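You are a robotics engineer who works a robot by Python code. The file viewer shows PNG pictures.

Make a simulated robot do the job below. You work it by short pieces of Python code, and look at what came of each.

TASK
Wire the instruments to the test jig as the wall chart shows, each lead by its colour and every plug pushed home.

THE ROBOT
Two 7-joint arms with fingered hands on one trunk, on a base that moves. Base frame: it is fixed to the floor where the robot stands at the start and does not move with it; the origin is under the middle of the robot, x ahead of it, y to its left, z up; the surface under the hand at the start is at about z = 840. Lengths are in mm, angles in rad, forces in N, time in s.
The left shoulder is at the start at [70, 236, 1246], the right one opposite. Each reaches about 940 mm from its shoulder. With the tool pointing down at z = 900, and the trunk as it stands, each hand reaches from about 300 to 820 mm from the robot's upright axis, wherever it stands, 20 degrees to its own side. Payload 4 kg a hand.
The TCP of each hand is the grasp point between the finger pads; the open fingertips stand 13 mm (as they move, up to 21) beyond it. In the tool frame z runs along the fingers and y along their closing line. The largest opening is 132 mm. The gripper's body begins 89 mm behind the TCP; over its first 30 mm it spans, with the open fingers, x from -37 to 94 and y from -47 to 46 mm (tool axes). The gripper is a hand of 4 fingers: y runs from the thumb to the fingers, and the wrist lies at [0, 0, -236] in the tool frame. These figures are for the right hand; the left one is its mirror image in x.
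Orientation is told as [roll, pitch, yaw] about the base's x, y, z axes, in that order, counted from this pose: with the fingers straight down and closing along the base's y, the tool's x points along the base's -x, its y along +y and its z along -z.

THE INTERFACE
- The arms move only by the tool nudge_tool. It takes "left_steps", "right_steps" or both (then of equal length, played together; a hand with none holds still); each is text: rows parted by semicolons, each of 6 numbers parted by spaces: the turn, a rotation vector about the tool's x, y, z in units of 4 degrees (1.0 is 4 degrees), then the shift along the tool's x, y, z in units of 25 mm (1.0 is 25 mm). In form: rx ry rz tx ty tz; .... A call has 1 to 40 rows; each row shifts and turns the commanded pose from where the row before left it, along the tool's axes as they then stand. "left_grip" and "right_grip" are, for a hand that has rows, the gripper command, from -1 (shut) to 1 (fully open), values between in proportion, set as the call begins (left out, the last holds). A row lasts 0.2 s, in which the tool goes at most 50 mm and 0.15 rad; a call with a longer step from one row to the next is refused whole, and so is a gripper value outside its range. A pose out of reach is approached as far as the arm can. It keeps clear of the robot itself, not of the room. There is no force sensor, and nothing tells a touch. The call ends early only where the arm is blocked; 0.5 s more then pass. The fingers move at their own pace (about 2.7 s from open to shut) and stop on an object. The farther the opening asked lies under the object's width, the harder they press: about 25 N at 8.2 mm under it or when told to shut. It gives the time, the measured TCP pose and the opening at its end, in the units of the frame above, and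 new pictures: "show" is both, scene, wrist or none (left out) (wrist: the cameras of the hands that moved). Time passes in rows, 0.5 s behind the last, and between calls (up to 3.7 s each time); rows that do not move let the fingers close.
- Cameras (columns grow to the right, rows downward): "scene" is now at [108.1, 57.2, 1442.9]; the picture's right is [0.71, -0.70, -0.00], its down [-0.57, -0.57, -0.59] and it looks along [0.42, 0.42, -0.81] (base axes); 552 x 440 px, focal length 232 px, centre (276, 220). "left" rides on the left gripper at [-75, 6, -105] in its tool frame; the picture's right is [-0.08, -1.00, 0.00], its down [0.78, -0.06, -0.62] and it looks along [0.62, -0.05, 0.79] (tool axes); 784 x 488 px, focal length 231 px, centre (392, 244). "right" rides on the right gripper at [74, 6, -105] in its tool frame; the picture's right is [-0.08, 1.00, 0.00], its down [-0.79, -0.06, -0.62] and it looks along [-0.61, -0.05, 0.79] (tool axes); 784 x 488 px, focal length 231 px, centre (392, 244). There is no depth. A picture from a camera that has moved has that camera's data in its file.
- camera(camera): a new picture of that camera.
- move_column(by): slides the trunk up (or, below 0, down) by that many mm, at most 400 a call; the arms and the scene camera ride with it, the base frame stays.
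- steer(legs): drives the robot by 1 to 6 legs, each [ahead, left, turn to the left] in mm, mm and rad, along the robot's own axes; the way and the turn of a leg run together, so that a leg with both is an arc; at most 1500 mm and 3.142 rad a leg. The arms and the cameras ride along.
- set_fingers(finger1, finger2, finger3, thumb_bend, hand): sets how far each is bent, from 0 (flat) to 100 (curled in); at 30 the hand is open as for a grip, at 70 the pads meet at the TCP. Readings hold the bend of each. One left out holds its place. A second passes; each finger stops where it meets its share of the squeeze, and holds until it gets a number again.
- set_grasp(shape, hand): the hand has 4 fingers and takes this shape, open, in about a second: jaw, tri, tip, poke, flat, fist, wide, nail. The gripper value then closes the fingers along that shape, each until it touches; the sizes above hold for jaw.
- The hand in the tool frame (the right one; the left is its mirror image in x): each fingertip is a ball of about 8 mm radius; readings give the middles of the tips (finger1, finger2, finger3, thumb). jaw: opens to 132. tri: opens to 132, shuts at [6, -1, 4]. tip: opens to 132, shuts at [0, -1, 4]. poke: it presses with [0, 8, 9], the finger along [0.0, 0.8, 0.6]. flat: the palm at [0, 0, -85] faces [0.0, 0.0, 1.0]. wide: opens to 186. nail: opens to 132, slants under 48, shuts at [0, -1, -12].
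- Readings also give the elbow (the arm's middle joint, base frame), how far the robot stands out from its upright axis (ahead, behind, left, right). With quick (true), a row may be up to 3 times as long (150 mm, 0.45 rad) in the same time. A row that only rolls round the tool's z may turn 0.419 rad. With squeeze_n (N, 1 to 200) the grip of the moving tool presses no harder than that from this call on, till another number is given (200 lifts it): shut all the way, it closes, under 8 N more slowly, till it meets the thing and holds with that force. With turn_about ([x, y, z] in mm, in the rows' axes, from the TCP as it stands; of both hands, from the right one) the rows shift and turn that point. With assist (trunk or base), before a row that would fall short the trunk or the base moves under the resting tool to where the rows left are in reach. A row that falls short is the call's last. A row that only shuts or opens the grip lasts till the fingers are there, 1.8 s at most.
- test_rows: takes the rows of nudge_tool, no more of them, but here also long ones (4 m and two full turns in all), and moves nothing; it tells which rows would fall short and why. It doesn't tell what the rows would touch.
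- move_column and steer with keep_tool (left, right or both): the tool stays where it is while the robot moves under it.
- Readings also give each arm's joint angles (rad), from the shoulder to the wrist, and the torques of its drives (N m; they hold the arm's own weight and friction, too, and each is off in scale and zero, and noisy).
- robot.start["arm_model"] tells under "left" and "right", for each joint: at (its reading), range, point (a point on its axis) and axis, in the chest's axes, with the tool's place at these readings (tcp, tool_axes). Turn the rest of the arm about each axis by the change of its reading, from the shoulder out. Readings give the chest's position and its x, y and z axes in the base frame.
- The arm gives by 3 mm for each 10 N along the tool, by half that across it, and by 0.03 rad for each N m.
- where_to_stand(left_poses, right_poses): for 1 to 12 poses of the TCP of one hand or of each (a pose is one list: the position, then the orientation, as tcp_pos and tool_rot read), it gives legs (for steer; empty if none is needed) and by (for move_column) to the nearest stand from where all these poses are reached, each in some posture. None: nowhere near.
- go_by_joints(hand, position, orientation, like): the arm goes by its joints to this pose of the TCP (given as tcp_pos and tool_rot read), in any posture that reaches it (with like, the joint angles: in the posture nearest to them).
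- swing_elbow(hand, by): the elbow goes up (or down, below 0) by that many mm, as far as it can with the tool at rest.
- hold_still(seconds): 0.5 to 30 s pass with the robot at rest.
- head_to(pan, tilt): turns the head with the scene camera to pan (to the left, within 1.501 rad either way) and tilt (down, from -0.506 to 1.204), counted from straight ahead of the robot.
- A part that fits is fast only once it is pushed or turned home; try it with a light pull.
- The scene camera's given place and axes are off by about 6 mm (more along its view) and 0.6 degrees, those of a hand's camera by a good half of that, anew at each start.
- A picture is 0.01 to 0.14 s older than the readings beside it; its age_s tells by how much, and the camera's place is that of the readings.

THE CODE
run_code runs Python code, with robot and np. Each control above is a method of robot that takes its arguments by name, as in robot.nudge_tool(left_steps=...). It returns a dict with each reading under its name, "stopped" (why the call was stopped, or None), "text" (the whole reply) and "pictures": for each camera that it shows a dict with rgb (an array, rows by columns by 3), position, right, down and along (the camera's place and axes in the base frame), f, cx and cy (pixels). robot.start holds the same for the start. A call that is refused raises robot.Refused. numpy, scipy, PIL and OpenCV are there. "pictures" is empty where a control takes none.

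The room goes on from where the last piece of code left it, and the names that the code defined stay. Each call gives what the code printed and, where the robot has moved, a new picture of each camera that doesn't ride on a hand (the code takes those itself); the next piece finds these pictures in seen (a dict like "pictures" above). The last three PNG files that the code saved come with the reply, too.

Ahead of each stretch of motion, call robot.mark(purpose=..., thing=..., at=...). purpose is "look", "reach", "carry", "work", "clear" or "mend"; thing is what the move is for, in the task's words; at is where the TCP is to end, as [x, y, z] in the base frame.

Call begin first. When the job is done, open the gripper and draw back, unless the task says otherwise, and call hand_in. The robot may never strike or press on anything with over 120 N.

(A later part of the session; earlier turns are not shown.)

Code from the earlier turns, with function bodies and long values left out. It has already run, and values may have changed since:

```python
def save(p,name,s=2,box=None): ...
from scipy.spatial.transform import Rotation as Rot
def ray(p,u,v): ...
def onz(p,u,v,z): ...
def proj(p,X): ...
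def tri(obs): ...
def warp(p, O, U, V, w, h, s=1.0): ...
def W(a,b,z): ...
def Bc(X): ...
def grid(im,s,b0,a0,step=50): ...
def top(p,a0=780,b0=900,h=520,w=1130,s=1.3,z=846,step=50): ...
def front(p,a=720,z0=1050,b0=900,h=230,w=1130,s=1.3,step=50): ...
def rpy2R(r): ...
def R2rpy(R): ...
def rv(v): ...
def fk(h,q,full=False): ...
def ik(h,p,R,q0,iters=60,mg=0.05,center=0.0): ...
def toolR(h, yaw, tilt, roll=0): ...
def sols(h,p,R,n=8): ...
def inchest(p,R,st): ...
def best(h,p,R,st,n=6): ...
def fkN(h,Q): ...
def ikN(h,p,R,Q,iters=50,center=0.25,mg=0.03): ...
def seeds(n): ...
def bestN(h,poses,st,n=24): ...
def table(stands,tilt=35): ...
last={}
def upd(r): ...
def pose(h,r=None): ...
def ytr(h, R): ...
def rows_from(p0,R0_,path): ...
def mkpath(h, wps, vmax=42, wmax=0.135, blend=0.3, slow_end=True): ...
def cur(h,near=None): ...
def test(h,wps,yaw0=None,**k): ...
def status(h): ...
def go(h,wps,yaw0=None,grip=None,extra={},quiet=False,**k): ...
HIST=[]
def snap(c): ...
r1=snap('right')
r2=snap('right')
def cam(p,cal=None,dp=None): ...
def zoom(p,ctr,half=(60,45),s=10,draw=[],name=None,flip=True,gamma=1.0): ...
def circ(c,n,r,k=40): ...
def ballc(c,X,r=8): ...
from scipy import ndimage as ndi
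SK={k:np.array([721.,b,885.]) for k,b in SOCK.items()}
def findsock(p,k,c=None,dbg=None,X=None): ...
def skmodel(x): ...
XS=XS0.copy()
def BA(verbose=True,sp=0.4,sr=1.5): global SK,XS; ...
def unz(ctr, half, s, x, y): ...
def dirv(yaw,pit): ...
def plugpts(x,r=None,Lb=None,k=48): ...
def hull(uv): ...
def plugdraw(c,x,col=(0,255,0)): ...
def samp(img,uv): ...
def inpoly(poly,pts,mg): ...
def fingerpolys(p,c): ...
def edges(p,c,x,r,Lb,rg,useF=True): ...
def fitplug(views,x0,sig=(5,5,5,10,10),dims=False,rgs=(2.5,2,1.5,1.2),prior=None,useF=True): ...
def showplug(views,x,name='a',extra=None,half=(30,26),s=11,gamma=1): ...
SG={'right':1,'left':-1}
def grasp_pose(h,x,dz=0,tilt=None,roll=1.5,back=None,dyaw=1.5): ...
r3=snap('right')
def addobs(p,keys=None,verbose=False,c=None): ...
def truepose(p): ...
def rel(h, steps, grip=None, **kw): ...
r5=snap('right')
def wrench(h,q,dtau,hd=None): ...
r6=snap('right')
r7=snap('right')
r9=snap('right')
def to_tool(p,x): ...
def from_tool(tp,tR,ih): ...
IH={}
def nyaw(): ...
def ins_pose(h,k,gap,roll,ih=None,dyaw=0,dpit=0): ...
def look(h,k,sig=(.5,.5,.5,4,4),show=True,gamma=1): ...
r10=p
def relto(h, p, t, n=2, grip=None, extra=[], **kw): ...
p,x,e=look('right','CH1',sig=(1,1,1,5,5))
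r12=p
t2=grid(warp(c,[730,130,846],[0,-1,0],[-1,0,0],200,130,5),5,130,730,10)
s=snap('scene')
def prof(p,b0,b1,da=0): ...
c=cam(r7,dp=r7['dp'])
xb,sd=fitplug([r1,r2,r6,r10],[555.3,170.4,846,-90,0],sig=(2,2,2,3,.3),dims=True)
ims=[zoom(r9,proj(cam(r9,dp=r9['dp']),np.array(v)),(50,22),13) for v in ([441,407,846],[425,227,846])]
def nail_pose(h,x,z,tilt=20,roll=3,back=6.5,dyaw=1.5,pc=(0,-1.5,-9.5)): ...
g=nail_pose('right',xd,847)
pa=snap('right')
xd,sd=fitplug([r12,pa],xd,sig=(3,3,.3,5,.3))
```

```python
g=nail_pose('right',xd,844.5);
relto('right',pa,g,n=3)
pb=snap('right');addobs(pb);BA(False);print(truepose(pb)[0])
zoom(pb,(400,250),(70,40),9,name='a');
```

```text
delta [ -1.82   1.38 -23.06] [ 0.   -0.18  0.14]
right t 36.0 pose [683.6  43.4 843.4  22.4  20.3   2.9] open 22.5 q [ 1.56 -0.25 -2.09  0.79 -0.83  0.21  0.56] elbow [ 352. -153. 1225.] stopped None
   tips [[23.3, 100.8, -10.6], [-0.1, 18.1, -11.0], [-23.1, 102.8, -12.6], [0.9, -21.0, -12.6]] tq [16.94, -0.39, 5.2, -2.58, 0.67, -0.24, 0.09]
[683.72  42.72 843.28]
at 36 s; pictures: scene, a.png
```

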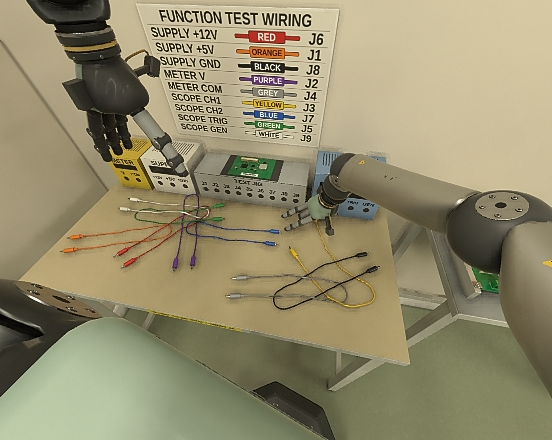

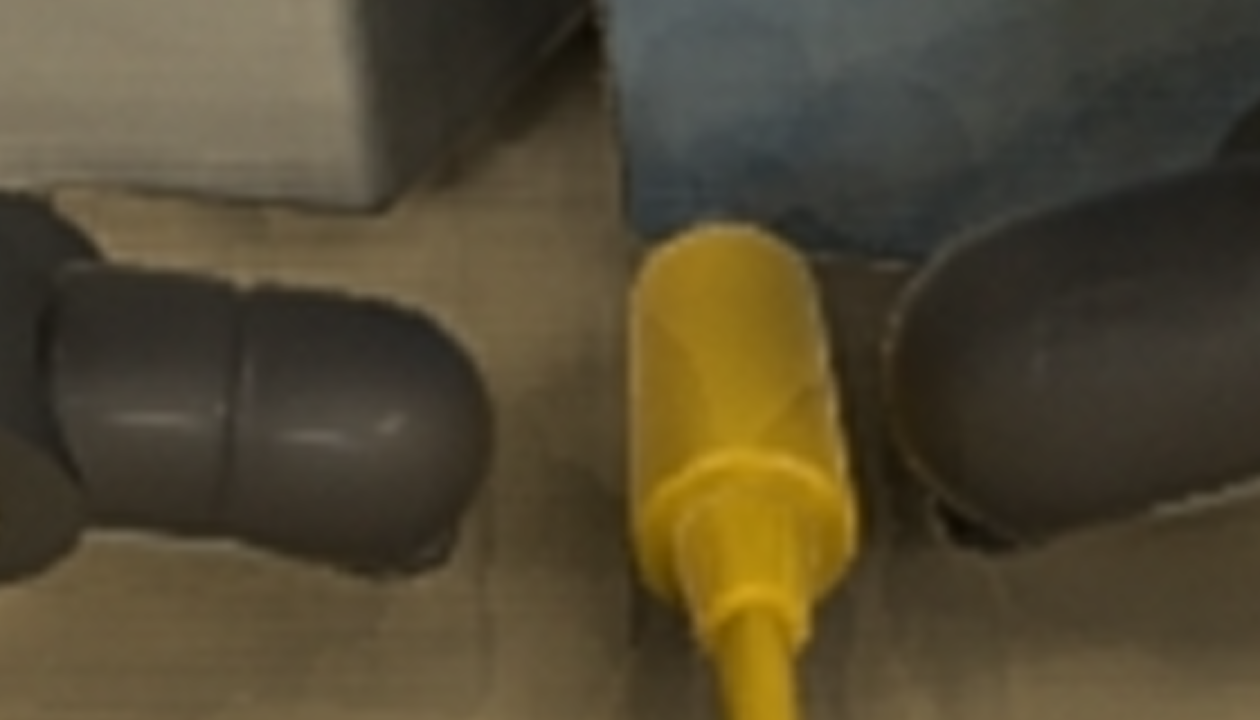

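```python
rel('right',[[0.5,-1.0,-3]])
pb=snap('right');addobs(pb);BA(False);print(truepose(pb)[0])
zoom(pb,(400,250),(70,40),9,name='a');
```

```text
right t 36.5 pose [682.7  43.2 840.5  22.4  20.3   2.9] open 22.5 q [ 1.55 -0.25 -2.09  0.79 -0.83  0.21  0.56] elbow [ 353. -153. 1225.] stopped None
   tips [[23.3, 100.8, -10.6], [-0.1, 18.1, -11.0], [-23.1, 102.8, -12.6], [0.9, -21.0, -12.6]] tq [16.42, -0.5, 4.62, -2.72, 0.65, -0.19, 0.05]
[682.73  42.52 839.43]
at 37 s; pictures: scene, a.png
```

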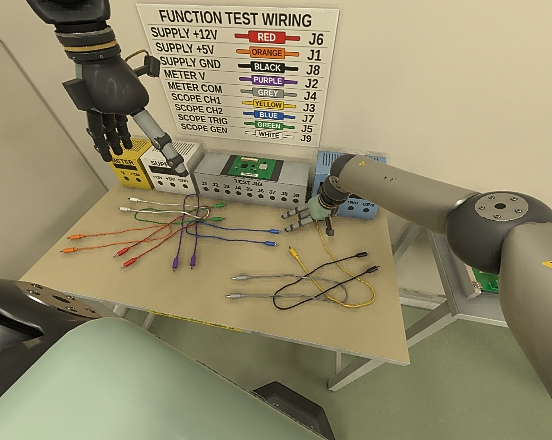

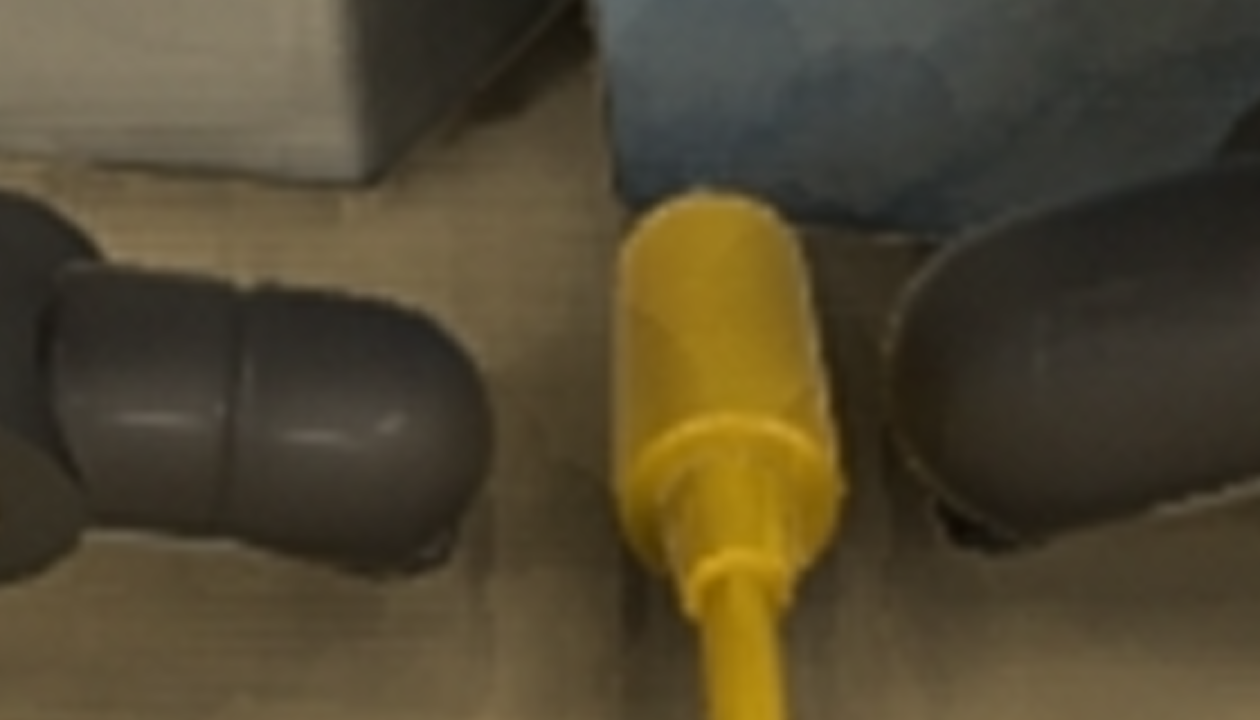

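```python
rel('right',[[1.2,-0.6,-1.8]])
pb=snap('right');addobs(pb);BA(False);print(truepose(pb)[0])
rel('right',[[0,0,0]],grip=0,squeeze_n=6)
pc=snap('right');addobs(pc);BA(False);print(truepose(pc)[0],last['right_bend'])
save(np.vstack([zoom(q_,(400,250),(70,40),9) for q_ in (pb,pc)]),'a',1)
```

```text
right t 37.2 pose [683.9  42.9 840.1  22.4  20.3   3. ] open 22.5 q [ 1.55 -0.26 -2.09  0.77 -0.83  0.22  0.56] elbow [ 355. -153. 1223.] stopped None
   tips [[23.3, 100.8, -10.6], [-0.1, 18.1, -11.0], [-23.1, 102.8, -12.6], [0.9, -21.0, -12.6]] tq [16.44, -0.43, 4.39, -2.65, 0.55, -0.2, 0.09]
[684.89  43.31 840.55]
right t 38.7 pose [683.3  43.5 840.3  22.6  20.1   3.4] open 8.3 q [ 1.55 -0.26 -2.09  0.77 -0.83  0.22  0.56] elbow [ 355. -153. 1223.] stopped None
   tips [[22.2, 99.3, -8.9], [0.0, 10.4, -12.0], [-22.7, 95.4, -5.8], [0.6, -15.0, -14.0]] tq [16.26, 1.23, 3.5, -3.54, 0.14, -0.62, -0.07]
[683.24  42.75 840.57] [5.0, 74.0, 9.0, 89.0]
at 39 s; pictures: scene, a.png
```

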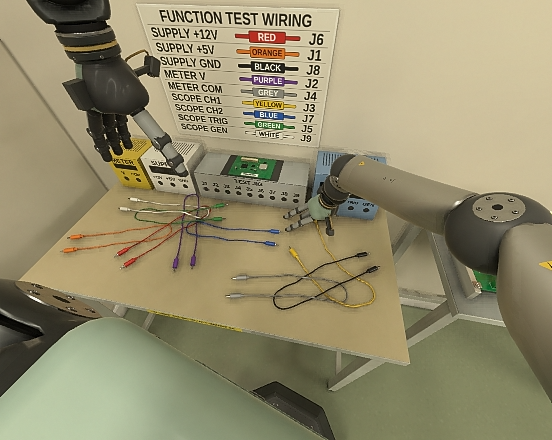

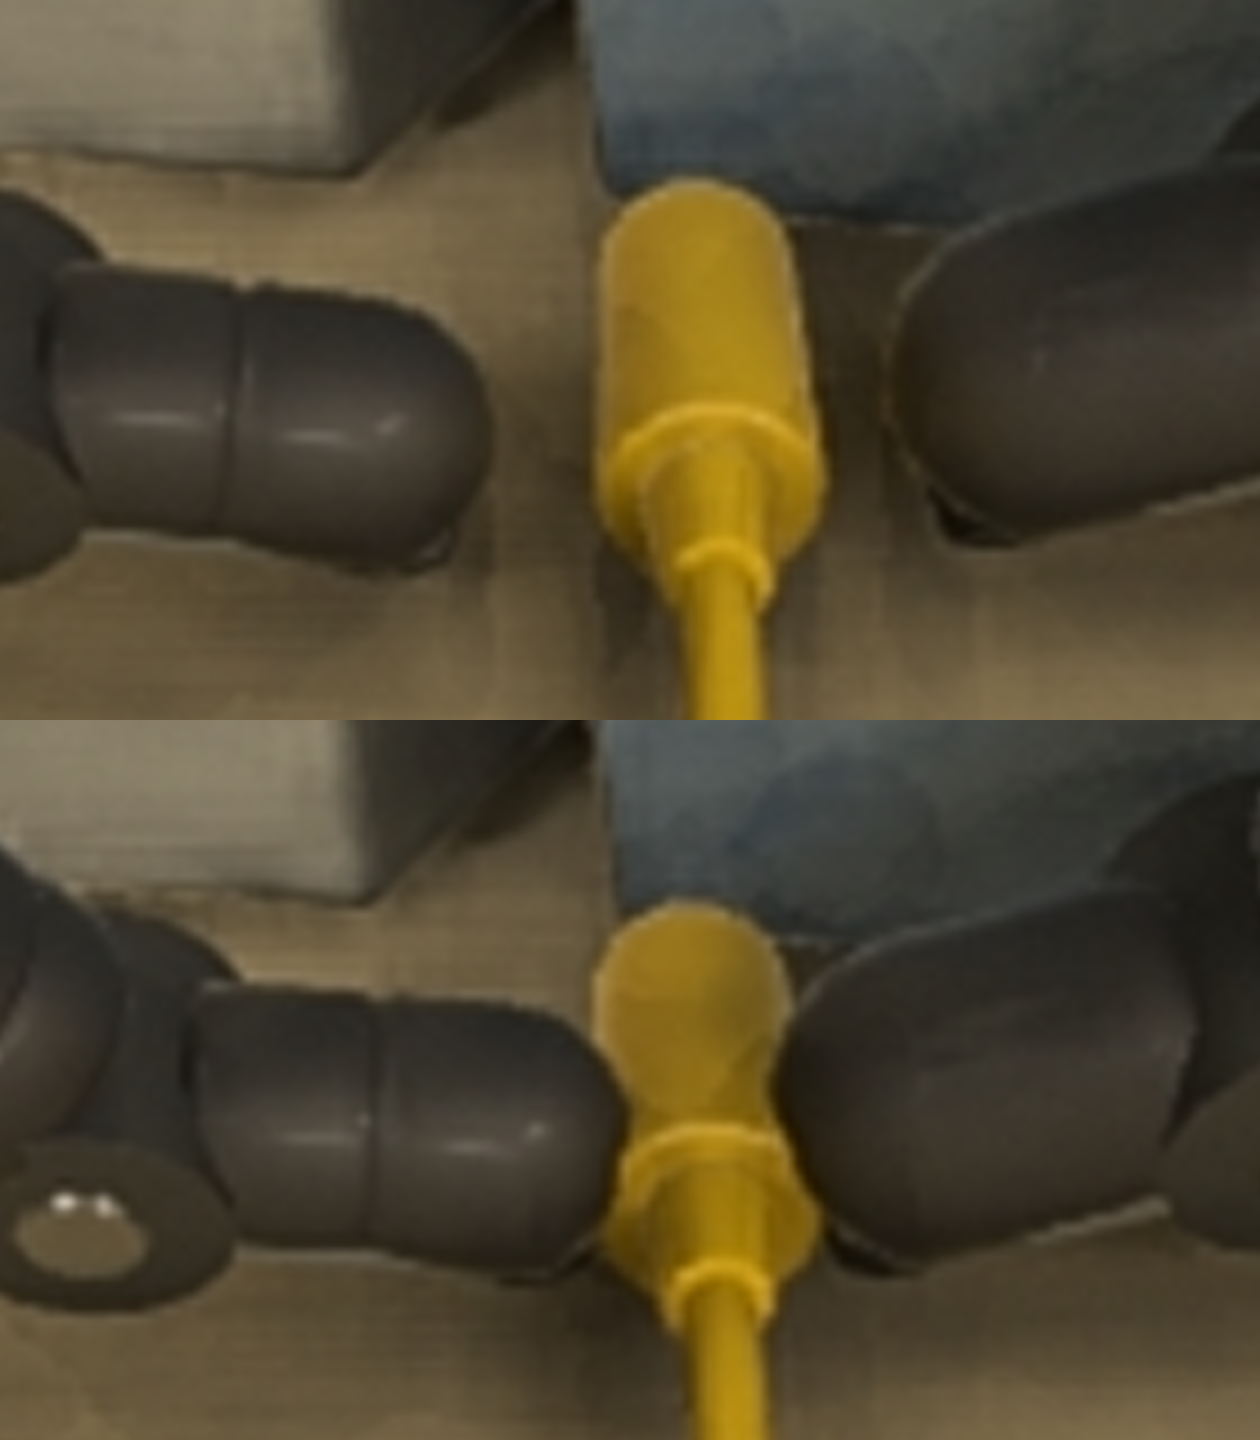

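```python
upd(robot.set_fingers(finger1=0,finger3=0,hand='right'));status('right');print(last['right_bend'],last['right_shape'])
pd=snap('right');addobs(pd);BA(False)
zoom(pd,(400,250),(70,40),9,name='a');
```

```text
right t 39.6 pose [685.2  42.3 840.9  22.6  20.3   3.1] open 104.3 q [ 1.55 -0.26 -2.09  0.77 -0.83  0.22  0.56] elbow [ 355. -153. 1223.] stopped None
   tips [[22.7, 101.9, -12.0], [0.4, 10.4, -10.8], [-22.6, 92.9, -3.9], [-0.2, -13.9, -12.8]] tq [16.95, -0.45, 4.64, -2.57, 0.58, -0.16, 0.06]
[0.0, 74.0, 10.0, 90.0] fingers
at 40 s; pictures: scene, a.png
```

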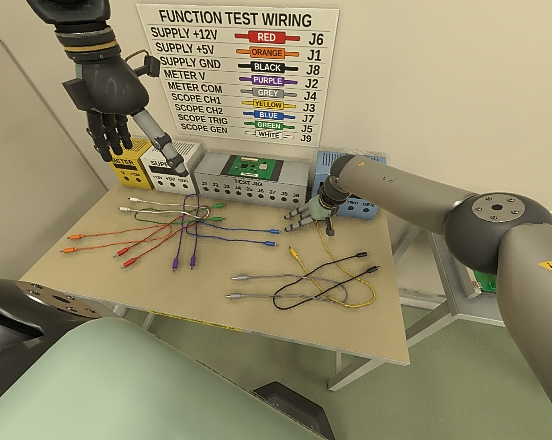

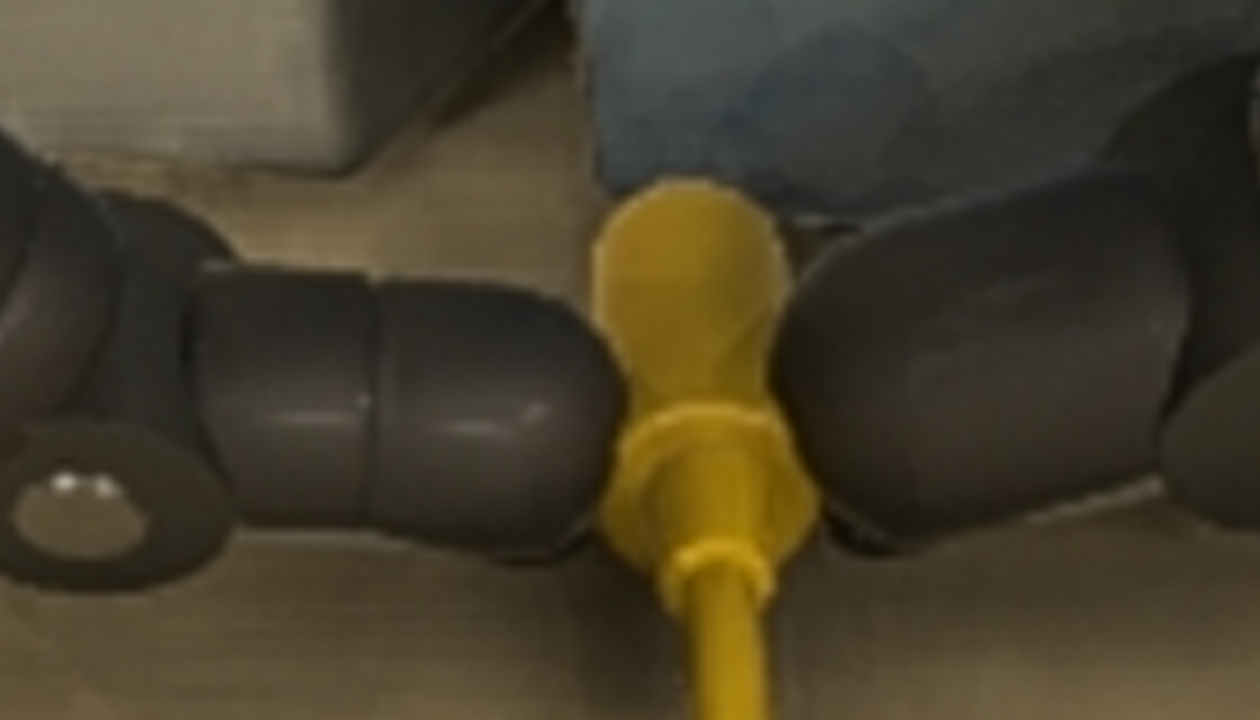

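```python
xq,sd=fitplug([pd],xd,sig=(.7,1,.3,4,.5));IH['right']=to_tool(pd,xq);print(xq,IH['right'])
robot.mark(purpose='carry',thing='yellow lead plug to SCOPE CH1',at=W(680,28,880).tolist())
t=ins_pose('right','CH1',14,4,dyaw=2,dpit=0);print(t)
c0=cur('right')
go('right',[c0+[-1,0,14,0,0,0],t],vmax=10)
p,x,e=look('right','CH1',sig=(.7,.7,.7,6,8));print(last['right_bend'])
save(p['rgb'][::-1,::-1],'b',2)
```

```text
[687.41  42.17 846.93  20.87   1.07] (array([-4.09, -1.05, -5.41]), array([-0.94, -0.03,  0.33]))
[677.28  28.82 877.53   3.11  19.19   4.  ]
right t 41.3 pose [677.8  27.  877.2   2.9  19.4   3.6] open 103.3 q [ 1.63 -0.22 -2.01  0.9  -0.97  0.09  0.92] elbow [ 351. -166. 1251.] stopped None
   tips [[23.0, 102.0, -11.0], [0.4, 10.4, -10.8], [-22.6, 92.9, -3.9], [-0.2, -13.9, -12.8]] tq [16.47, 0.47, 4.86, -2.48, 0.59, -0.17, 0.04]
seen ['J5', 'J6', 'CH1', 'GEN'] dp [-0.4  -0.44  0.06  0.95 -0.08 -0.05]
plug [679.49  26.33 883.89   1.17   1.09] moved in hand [-0.05  1.14  0.24  0.05  0.87] sd [0.55 0.06 0.38 0.27 0.8 ]
tip - socket [-14.13  -1.08   0.51] in hand (array([-4.15,  0.1 , -5.57]), array([-0.95, -0.03,  0.31]))
[1.0, 73.0, 10.0, 90.0]
at 41 s; pictures: scene, a.png, b.png
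```

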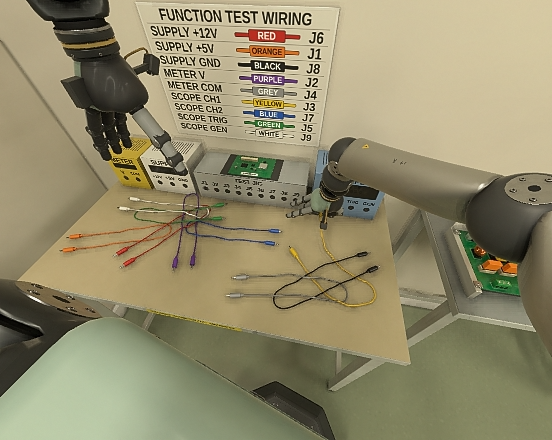

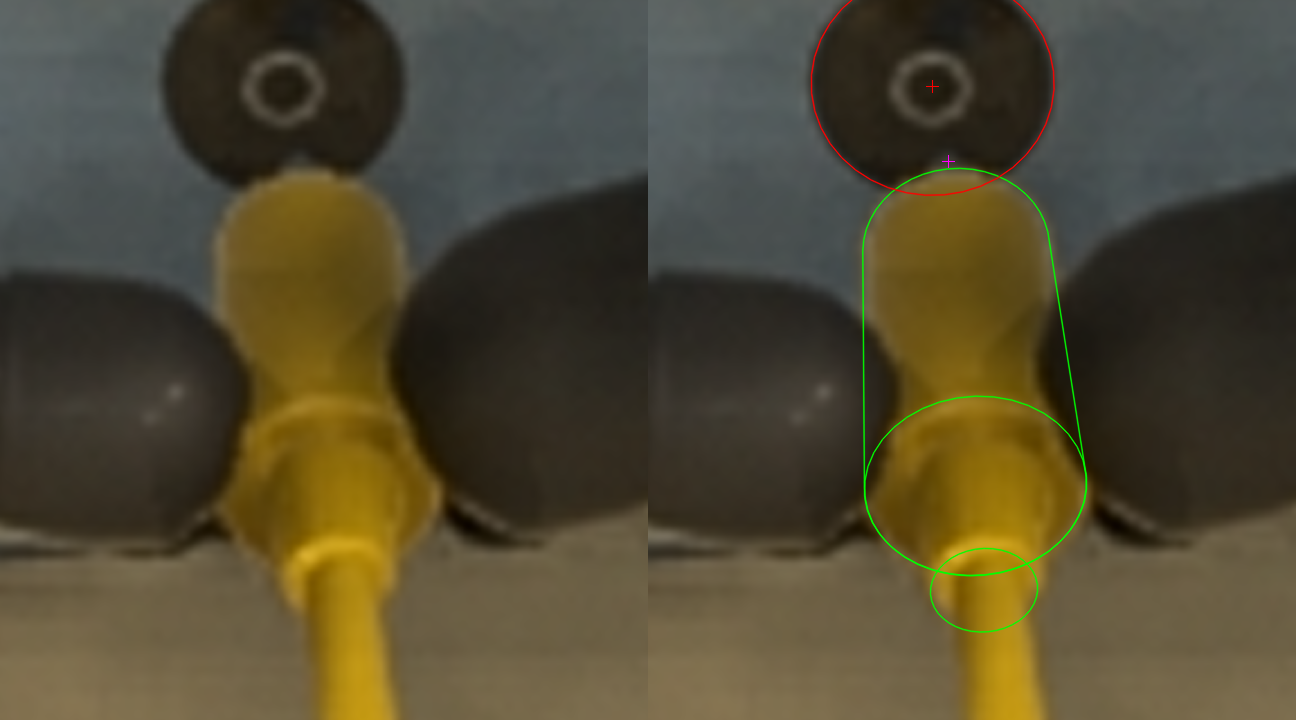

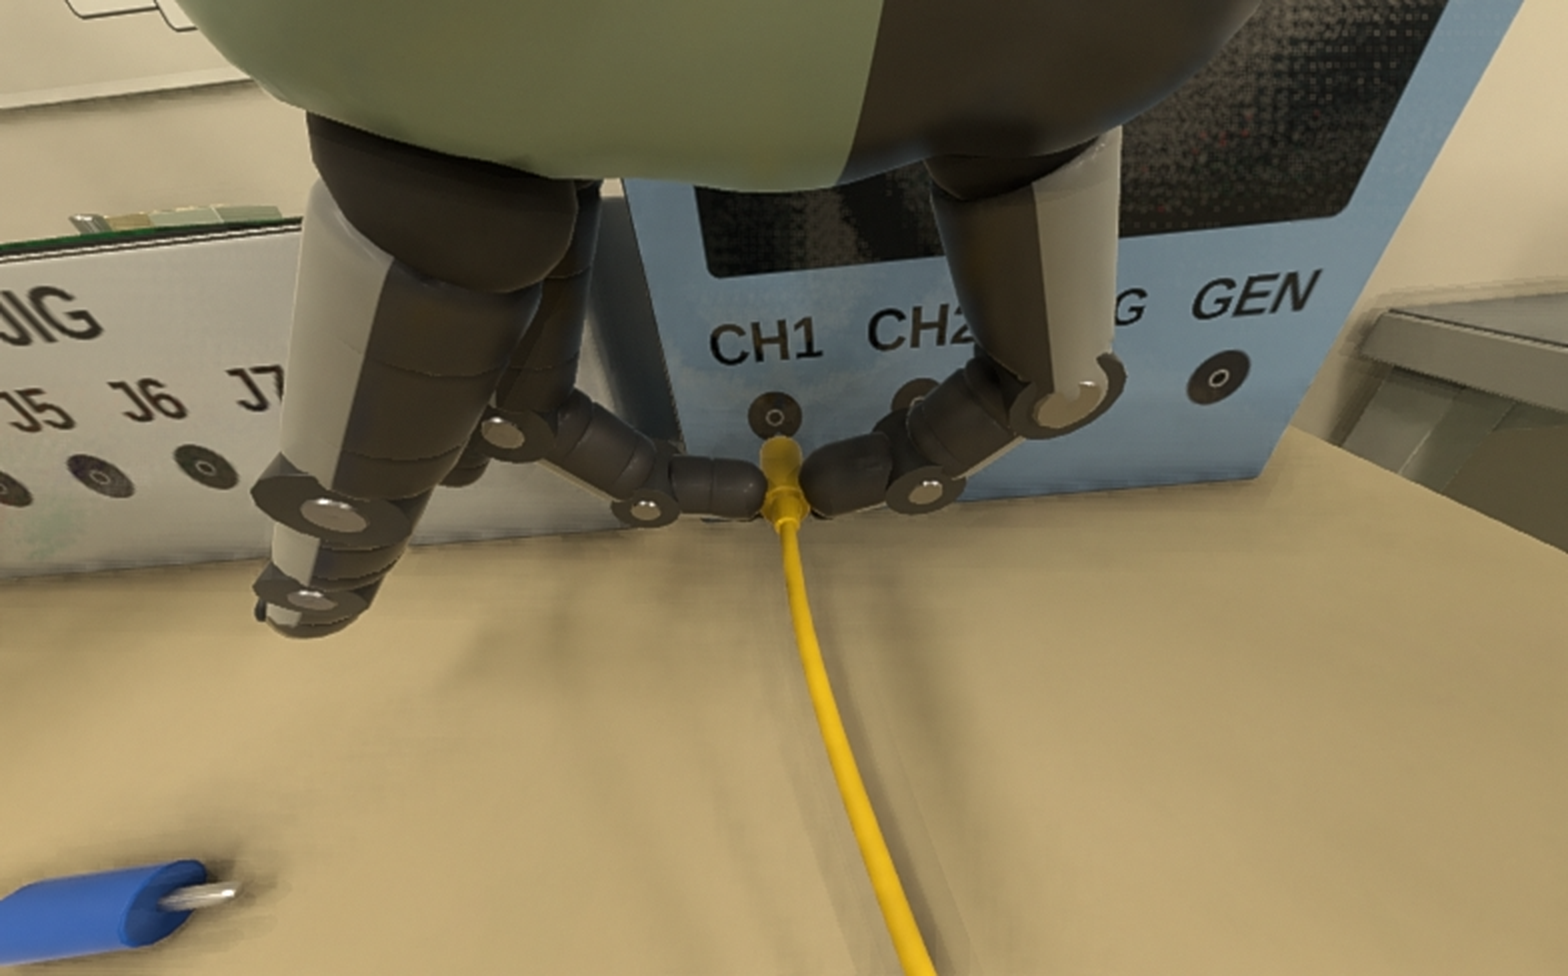

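```python
IH['right']=to_tool(p,x)
robot.mark(purpose='work',thing='yellow lead plug into SCOPE CH1',at=W(704,28,877).tolist())
upd(robot.set_fingers(finger3=0,hand='right'));print(last['right_bend'],last['right_fingertips'])
t=ins_pose('right','CH1',2.5,4,dyaw=3,dpit=1);print(t)
relto('right',p,t)
p,x,e=look('right','CH1',sig=(.5,.7,.5,4,4));print(last['right_bend'])
```

```text
[1.0, 73.0, 10.0, 90.0] [[23.0, 102.0, -11.0], [0.4, 10.4, -10.8], [-22.6, 92.9, -3.9], [-0.2, -13.9, -12.8]]
[689.04  27.11 876.79   4.09  19.33   4.  ]
delta [11.63  0.56 -0.47] [0.32 0.1  1.19]
right t 42.8 pose [688.9  28.7 876.3   3.8  19.1   4. ] open 103.3 q [ 1.61 -0.26 -2.03  0.8  -0.96  0.15  0.86] elbow [ 353. -150. 1244.] stopped None
   tips [[23.0, 102.0, -11.0], [0.4, 10.4, -10.8], [-22.6, 92.9, -3.9], [-0.2, -13.9, -12.8]] tq [17.21, 0.81, 4.86, -2.5, 0.63, -0.4, 0.09]
seen ['J5', 'J6', 'GEN'] dp [ 0.6   0.    0.62  0.49 -0.17 -0.99]
plug [691.52  27.25 883.43   3.2    2.96] moved in hand [-0.07 -1.22 -0.11  1.15  2.21] sd [0.4  0.05 0.28 0.23 0.62]
tip - socket [-2.08  0.69  0.96] in hand (array([-4.  , -1.11, -5.6 ]), array([-0.96, -0.01,  0.28]))
[1.0, 73.0, 10.0, 90.0]
at 43 s; pictures: scene, a.png
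```

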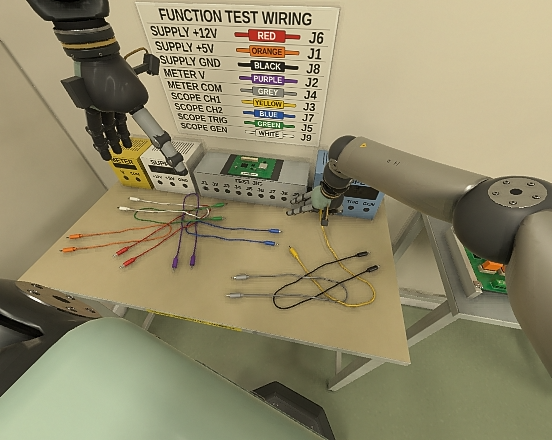

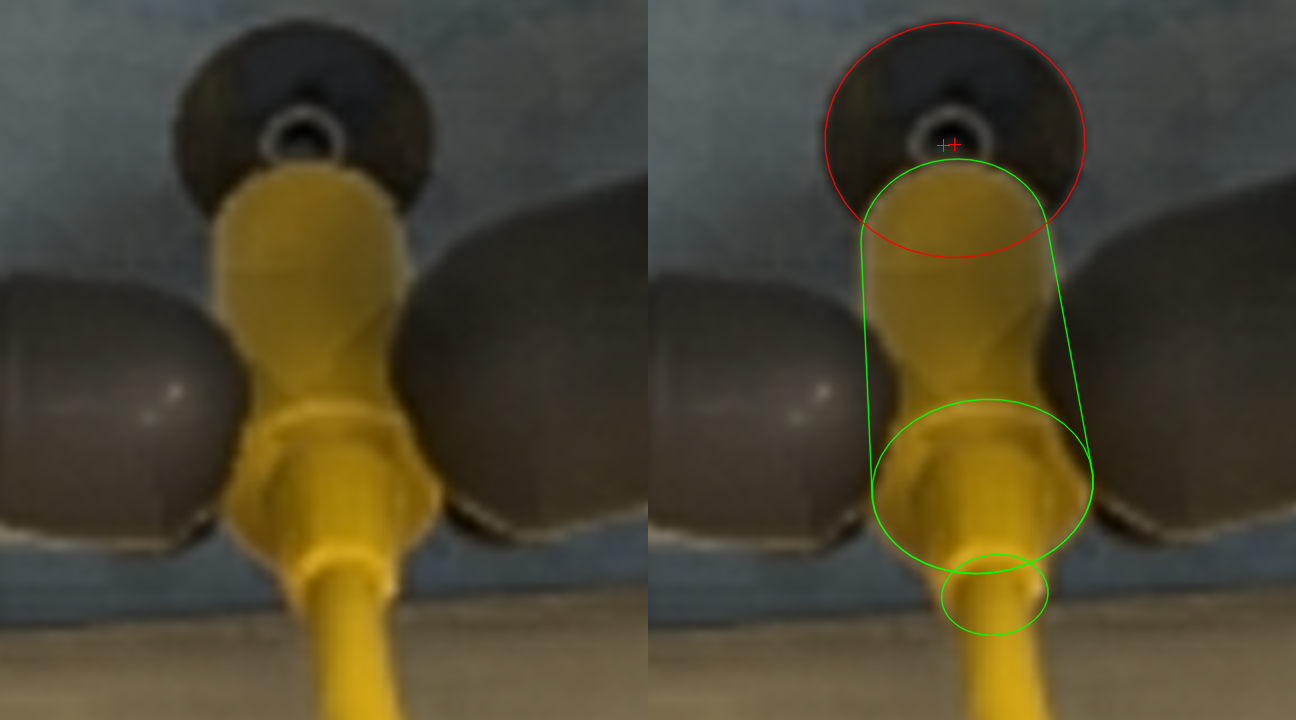

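```python
# tool pose taken from the picture's own camera pose, so that both bear the same noise
MOUNT={}
def mount(h):
    ps=[q for q in HIST if q['cam']==h]
    Rs=[];cs=[]
    for q in ps:
        c=cam(q,np.zeros(6));Rs.append(q['tR'].T@c['R']);cs.append(q['tR'].T@(c['position']-q['tp']))
    MOUNT[h]=(np.mean(cs,0),Rot.from_matrix(Rs).mean().as_matrix());print(h,np.mean(cs,0),np.std(cs,0))
mount('right')
def truepose(p):
    c=cam(p,np.zeros(6),p.get('dp'));c0,Rm=MOUNT[p['cam']];R=c['R']@Rm.T
    return c['position']-R@c0,R
IH['right']=to_tool(p,x);print(IH)
rel('right',[[2,-0.3,-0.4],[2,0,0],[2,0,0],[2,0,0]])
p,x,e=look('right','CH1',sig=(1,1,1,5,5));print(last['right_bend'],truepose(p)[0])
```

```text
right [  74.95    5.72 -104.48] [0.81 0.74 0.8 ]
{'right': (array([-5.56, -0.67, -6.31]), array([-0.96, -0.01,  0.28]))}
right t 44.0 pose [696.   29.1 875.2   3.8  19.1   4. ] open 103.1 q [ 1.6  -0.29 -2.05  0.72 -0.96  0.19  0.83] elbow [ 350. -138. 1239.] stopped None
   tips [[23.0, 102.0, -11.0], [0.4, 10.4, -10.8], [-22.6, 92.9, -3.9], [-0.2, -13.9, -12.8]] tq [18.11, 0.65, 4.62, -3.58, 1.3, -0.8, 0.05]
seen ['J6', 'GEN'] dp [-0.09 -0.05 -0.23 -1.02  0.07  0.3 ]
plug [694.97  27.12 882.67   1.62   8.37] moved in hand [-3.87 -0.03 -0.58 -1.63  5.38] sd [0.58 0.06 0.41 0.21 0.89]
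tip - socket [ 1.13 -0.16  2.64] in hand (array([-1.71, -0.48, -7.01]), array([-0.98, -0.03,  0.18]))
[1.0, 73.0, 10.0, 90.0] [695.58  28.15 875.54]
at 44 s; pictures: scene, a.png
```

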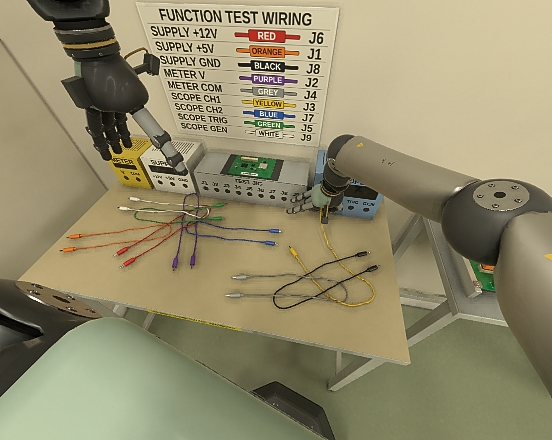

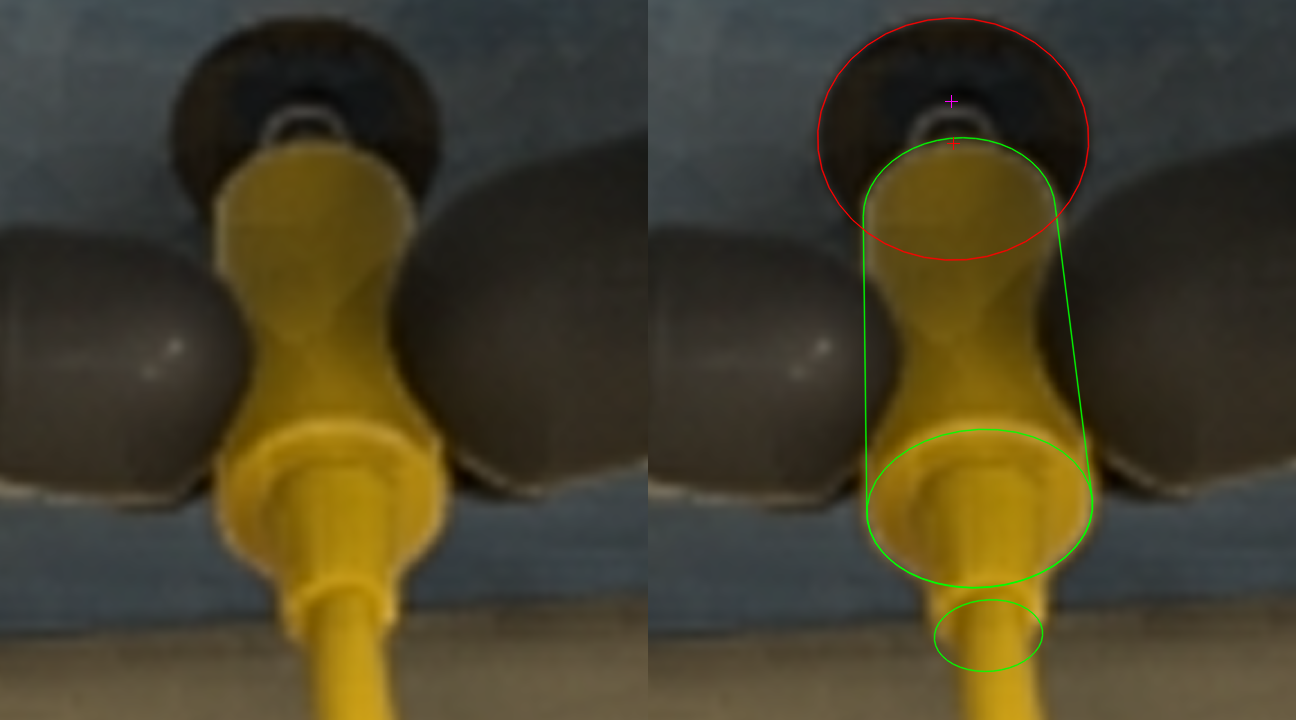

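```python
pe=p;pprev=HIST[-2]
ims=[]
for q_ in (pprev,pe):
    c=cam(q_,dp=q_['dp']);ims.append(zoom(q_,proj(c,SK['CH1'])+[0,-22],(20,42),13,[],gamma=0.55))
save(np.hstack(ims),'a',1)
x,sd=fitplug([pe],[693,27.2,883,2,4],sig=(3,1,1,5,5),rgs=(3,2,1.5,1.2));print(x,sd,x[:3]+dirv(*x[3:])*26.25-SK['CH1'])
q=last['right_joint angles'];print(wrench('right',q,np.array([18.11,0.65,4.62,-3.58,1.3,-0.8,0.05])-[17.3,0.5,4.7,-2.6,0.62,-0.3,0.07]))
```

```text
[693.09  26.98 883.96   1.69   6.08] [0.56 0.06 0.39 0.2  0.78] [-0.62 -0.26  2.89]
(array([-6.2 , -1.71,  1.1 ]), array([ 0.42, -0.71,  0.05]), array([ 0.03, -0.01, -0.03,  0.01,  0.  ,  0.  ,  0.  ]))
at 44 s; pictures: a.png
```

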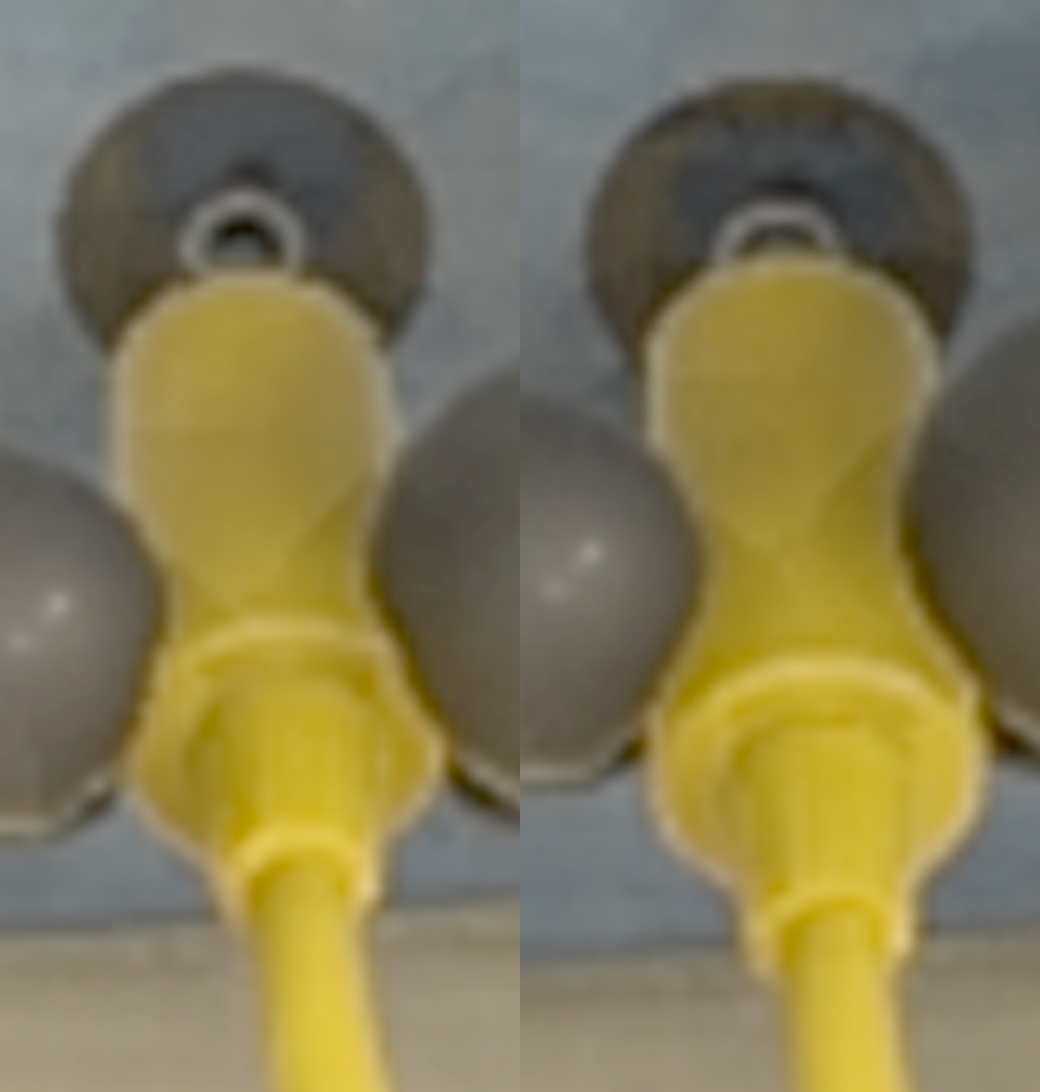

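```python
rel('right',[[0,0,0.5]],grip=0,squeeze_n=20)
pf=snap('right');addobs(pf);BA(False,sp=0.6);print(last['right_bend'],last['right_shape'],truepose(pf)[0])
c=cam(pf,dp=pf['dp']);save(np.hstack([ims[1],zoom(pf,proj(c,SK['CH1'])+[0,-22],(30,42),13,[],gamma=0.55)]),'a',1)
```

```text
right t 45.0 pose [696.1  28.8 875.4   3.8  19.1   4. ] open 6.6 q [ 1.6  -0.29 -2.05  0.72 -0.96  0.19  0.83] elbow [ 350. -138. 1239.] stopped None
   tips [[22.7, 94.2, -4.7], [0.4, 10.4, -10.8], [-23.1, 95.3, -4.7], [-0.2, -13.9, -12.8]] tq [17.74, 0.37, 4.24, -3.94, 1.42, -0.76, 0.04]
[9.0, 74.0, 9.0, 90.0] nail [695.62  27.88 875.72]
at 45 s; pictures: scene, a.png
```

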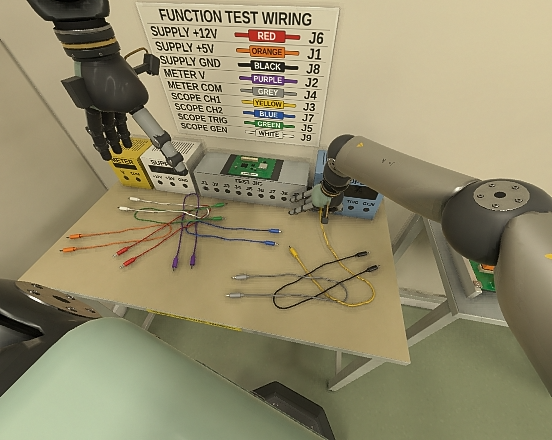

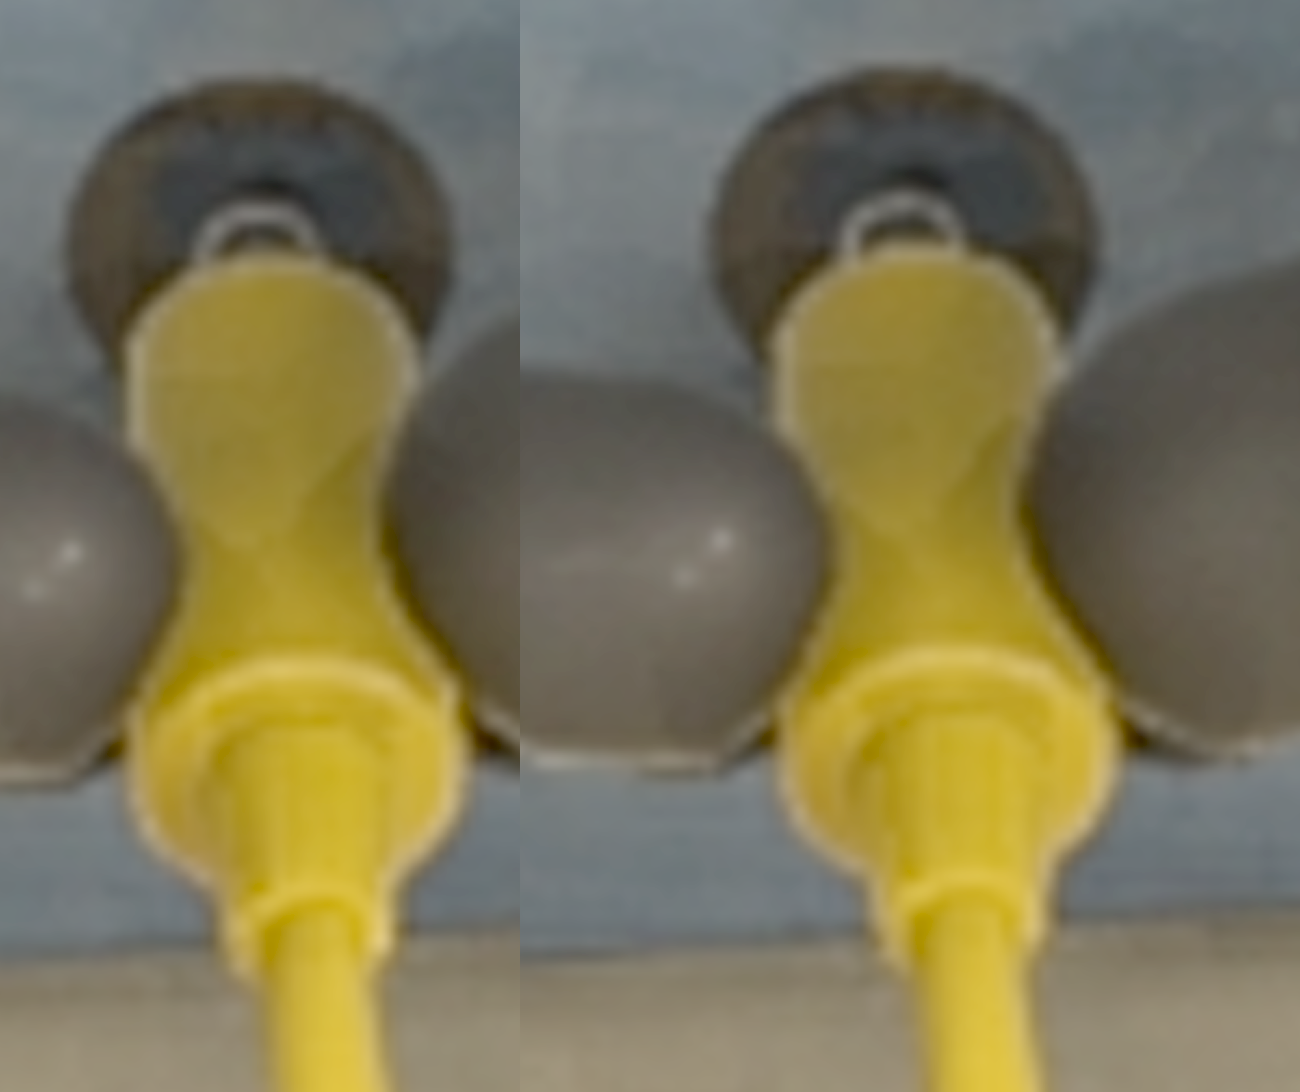

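```python
rel('right',[[0.5,0,1.5,0,0,0.7],[2,0,0,0,0,0.7],[2.5,0,0,0,0,0.6]])
pg=snap('right');addobs(pg);BA(False,sp=0.6);print(last['right_bend'],last['right_shape'],truepose(pg)[0])
def zs(q_,k,half=(30,42),s=13,gamma=0.55,off=-22):
    c=cam(q_,dp=q_.get('dp'));return zoom(q_,proj(c,SK[k])+[0,off],half,s,[],gamma=gamma)
save(np.hstack([zs(pf,'CH1',(24,42)),zs(pg,'CH1')]),'a',1)
```

```text
right t 45.9 pose [697.9  28.5 876.9   5.9  19.    4.1] open 5.4 q [ 1.6  -0.3  -2.06  0.68 -0.95  0.23  0.79] elbow [ 349. -136. 1238.] stopped None
   tips [[23.2, 89.9, -2.1], [-0.1, 10.1, -11.2], [-22.7, 90.4, -2.0], [-0.1, -14.1, -12.4]] tq [19.49, 1.78, 4.15, -5.0, 2.52, -1.87, -0.03]
[14.0, 74.0, 14.0, 89.0] nail [698.28  28.32 876.41]
at 46 s; pictures: scene, a.png
```

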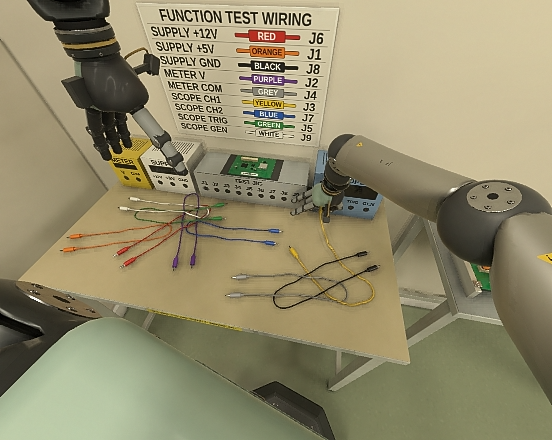

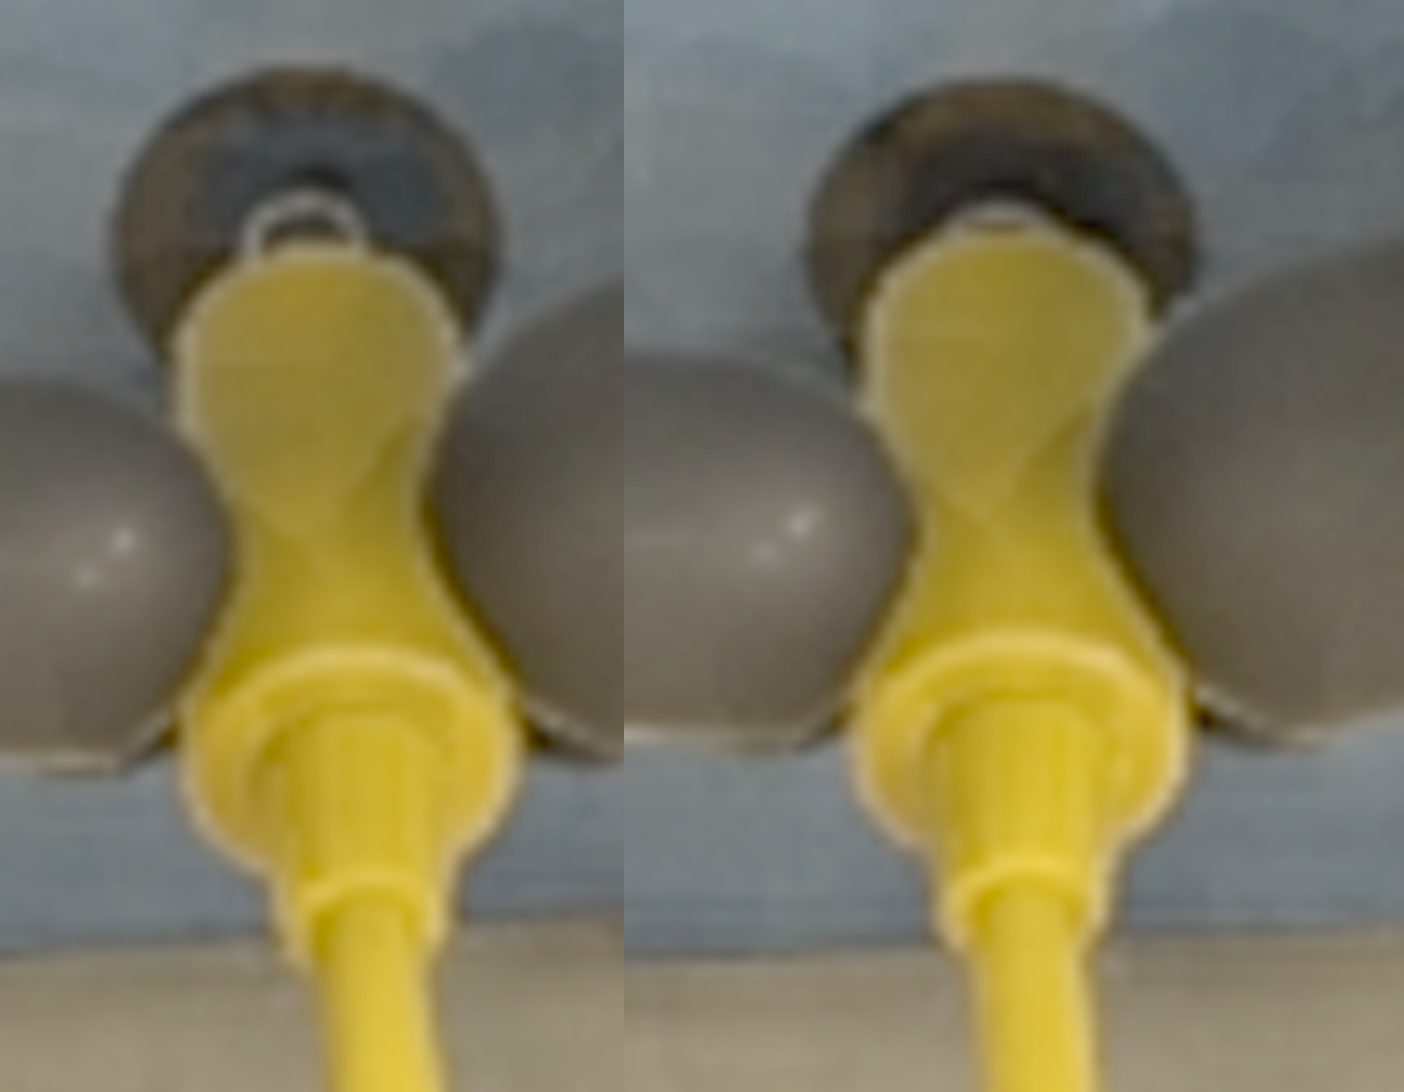

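```python
rel('right',[[2.2,0,0.05,0,-1,0.65]]*4)
ph=snap('right');addobs(ph);BA(False,sp=0.6);print(last['right_bend'],last['right_shape'],truepose(ph)[0])
save(np.hstack([zs(pg,'CH1',(24,42)),zs(ph,'CH1')]),'a',1)
save(ph['rgb'][::-1,::-1],'b',2)
```

```text
right t 47.0 pose [704.9  29.2 876.8   8.8  22.3   3.8] open 5.4 q [ 1.6  -0.26 -2.05  0.76 -0.89  0.16  0.77] elbow [ 351. -152. 1240.] stopped None
   tips [[23.2, 89.9, -2.1], [-0.1, 10.1, -11.2], [-22.7, 90.4, -2.0], [-0.1, -14.1, -12.4]] tq [21.19, 1.83, 5.63, -6.28, 4.01, -2.76, -0.06]
[14.0, 74.0, 14.0, 89.0] nail [705.18  28.44 876.62]
at 47 s; pictures: scene, a.png, b.png
```

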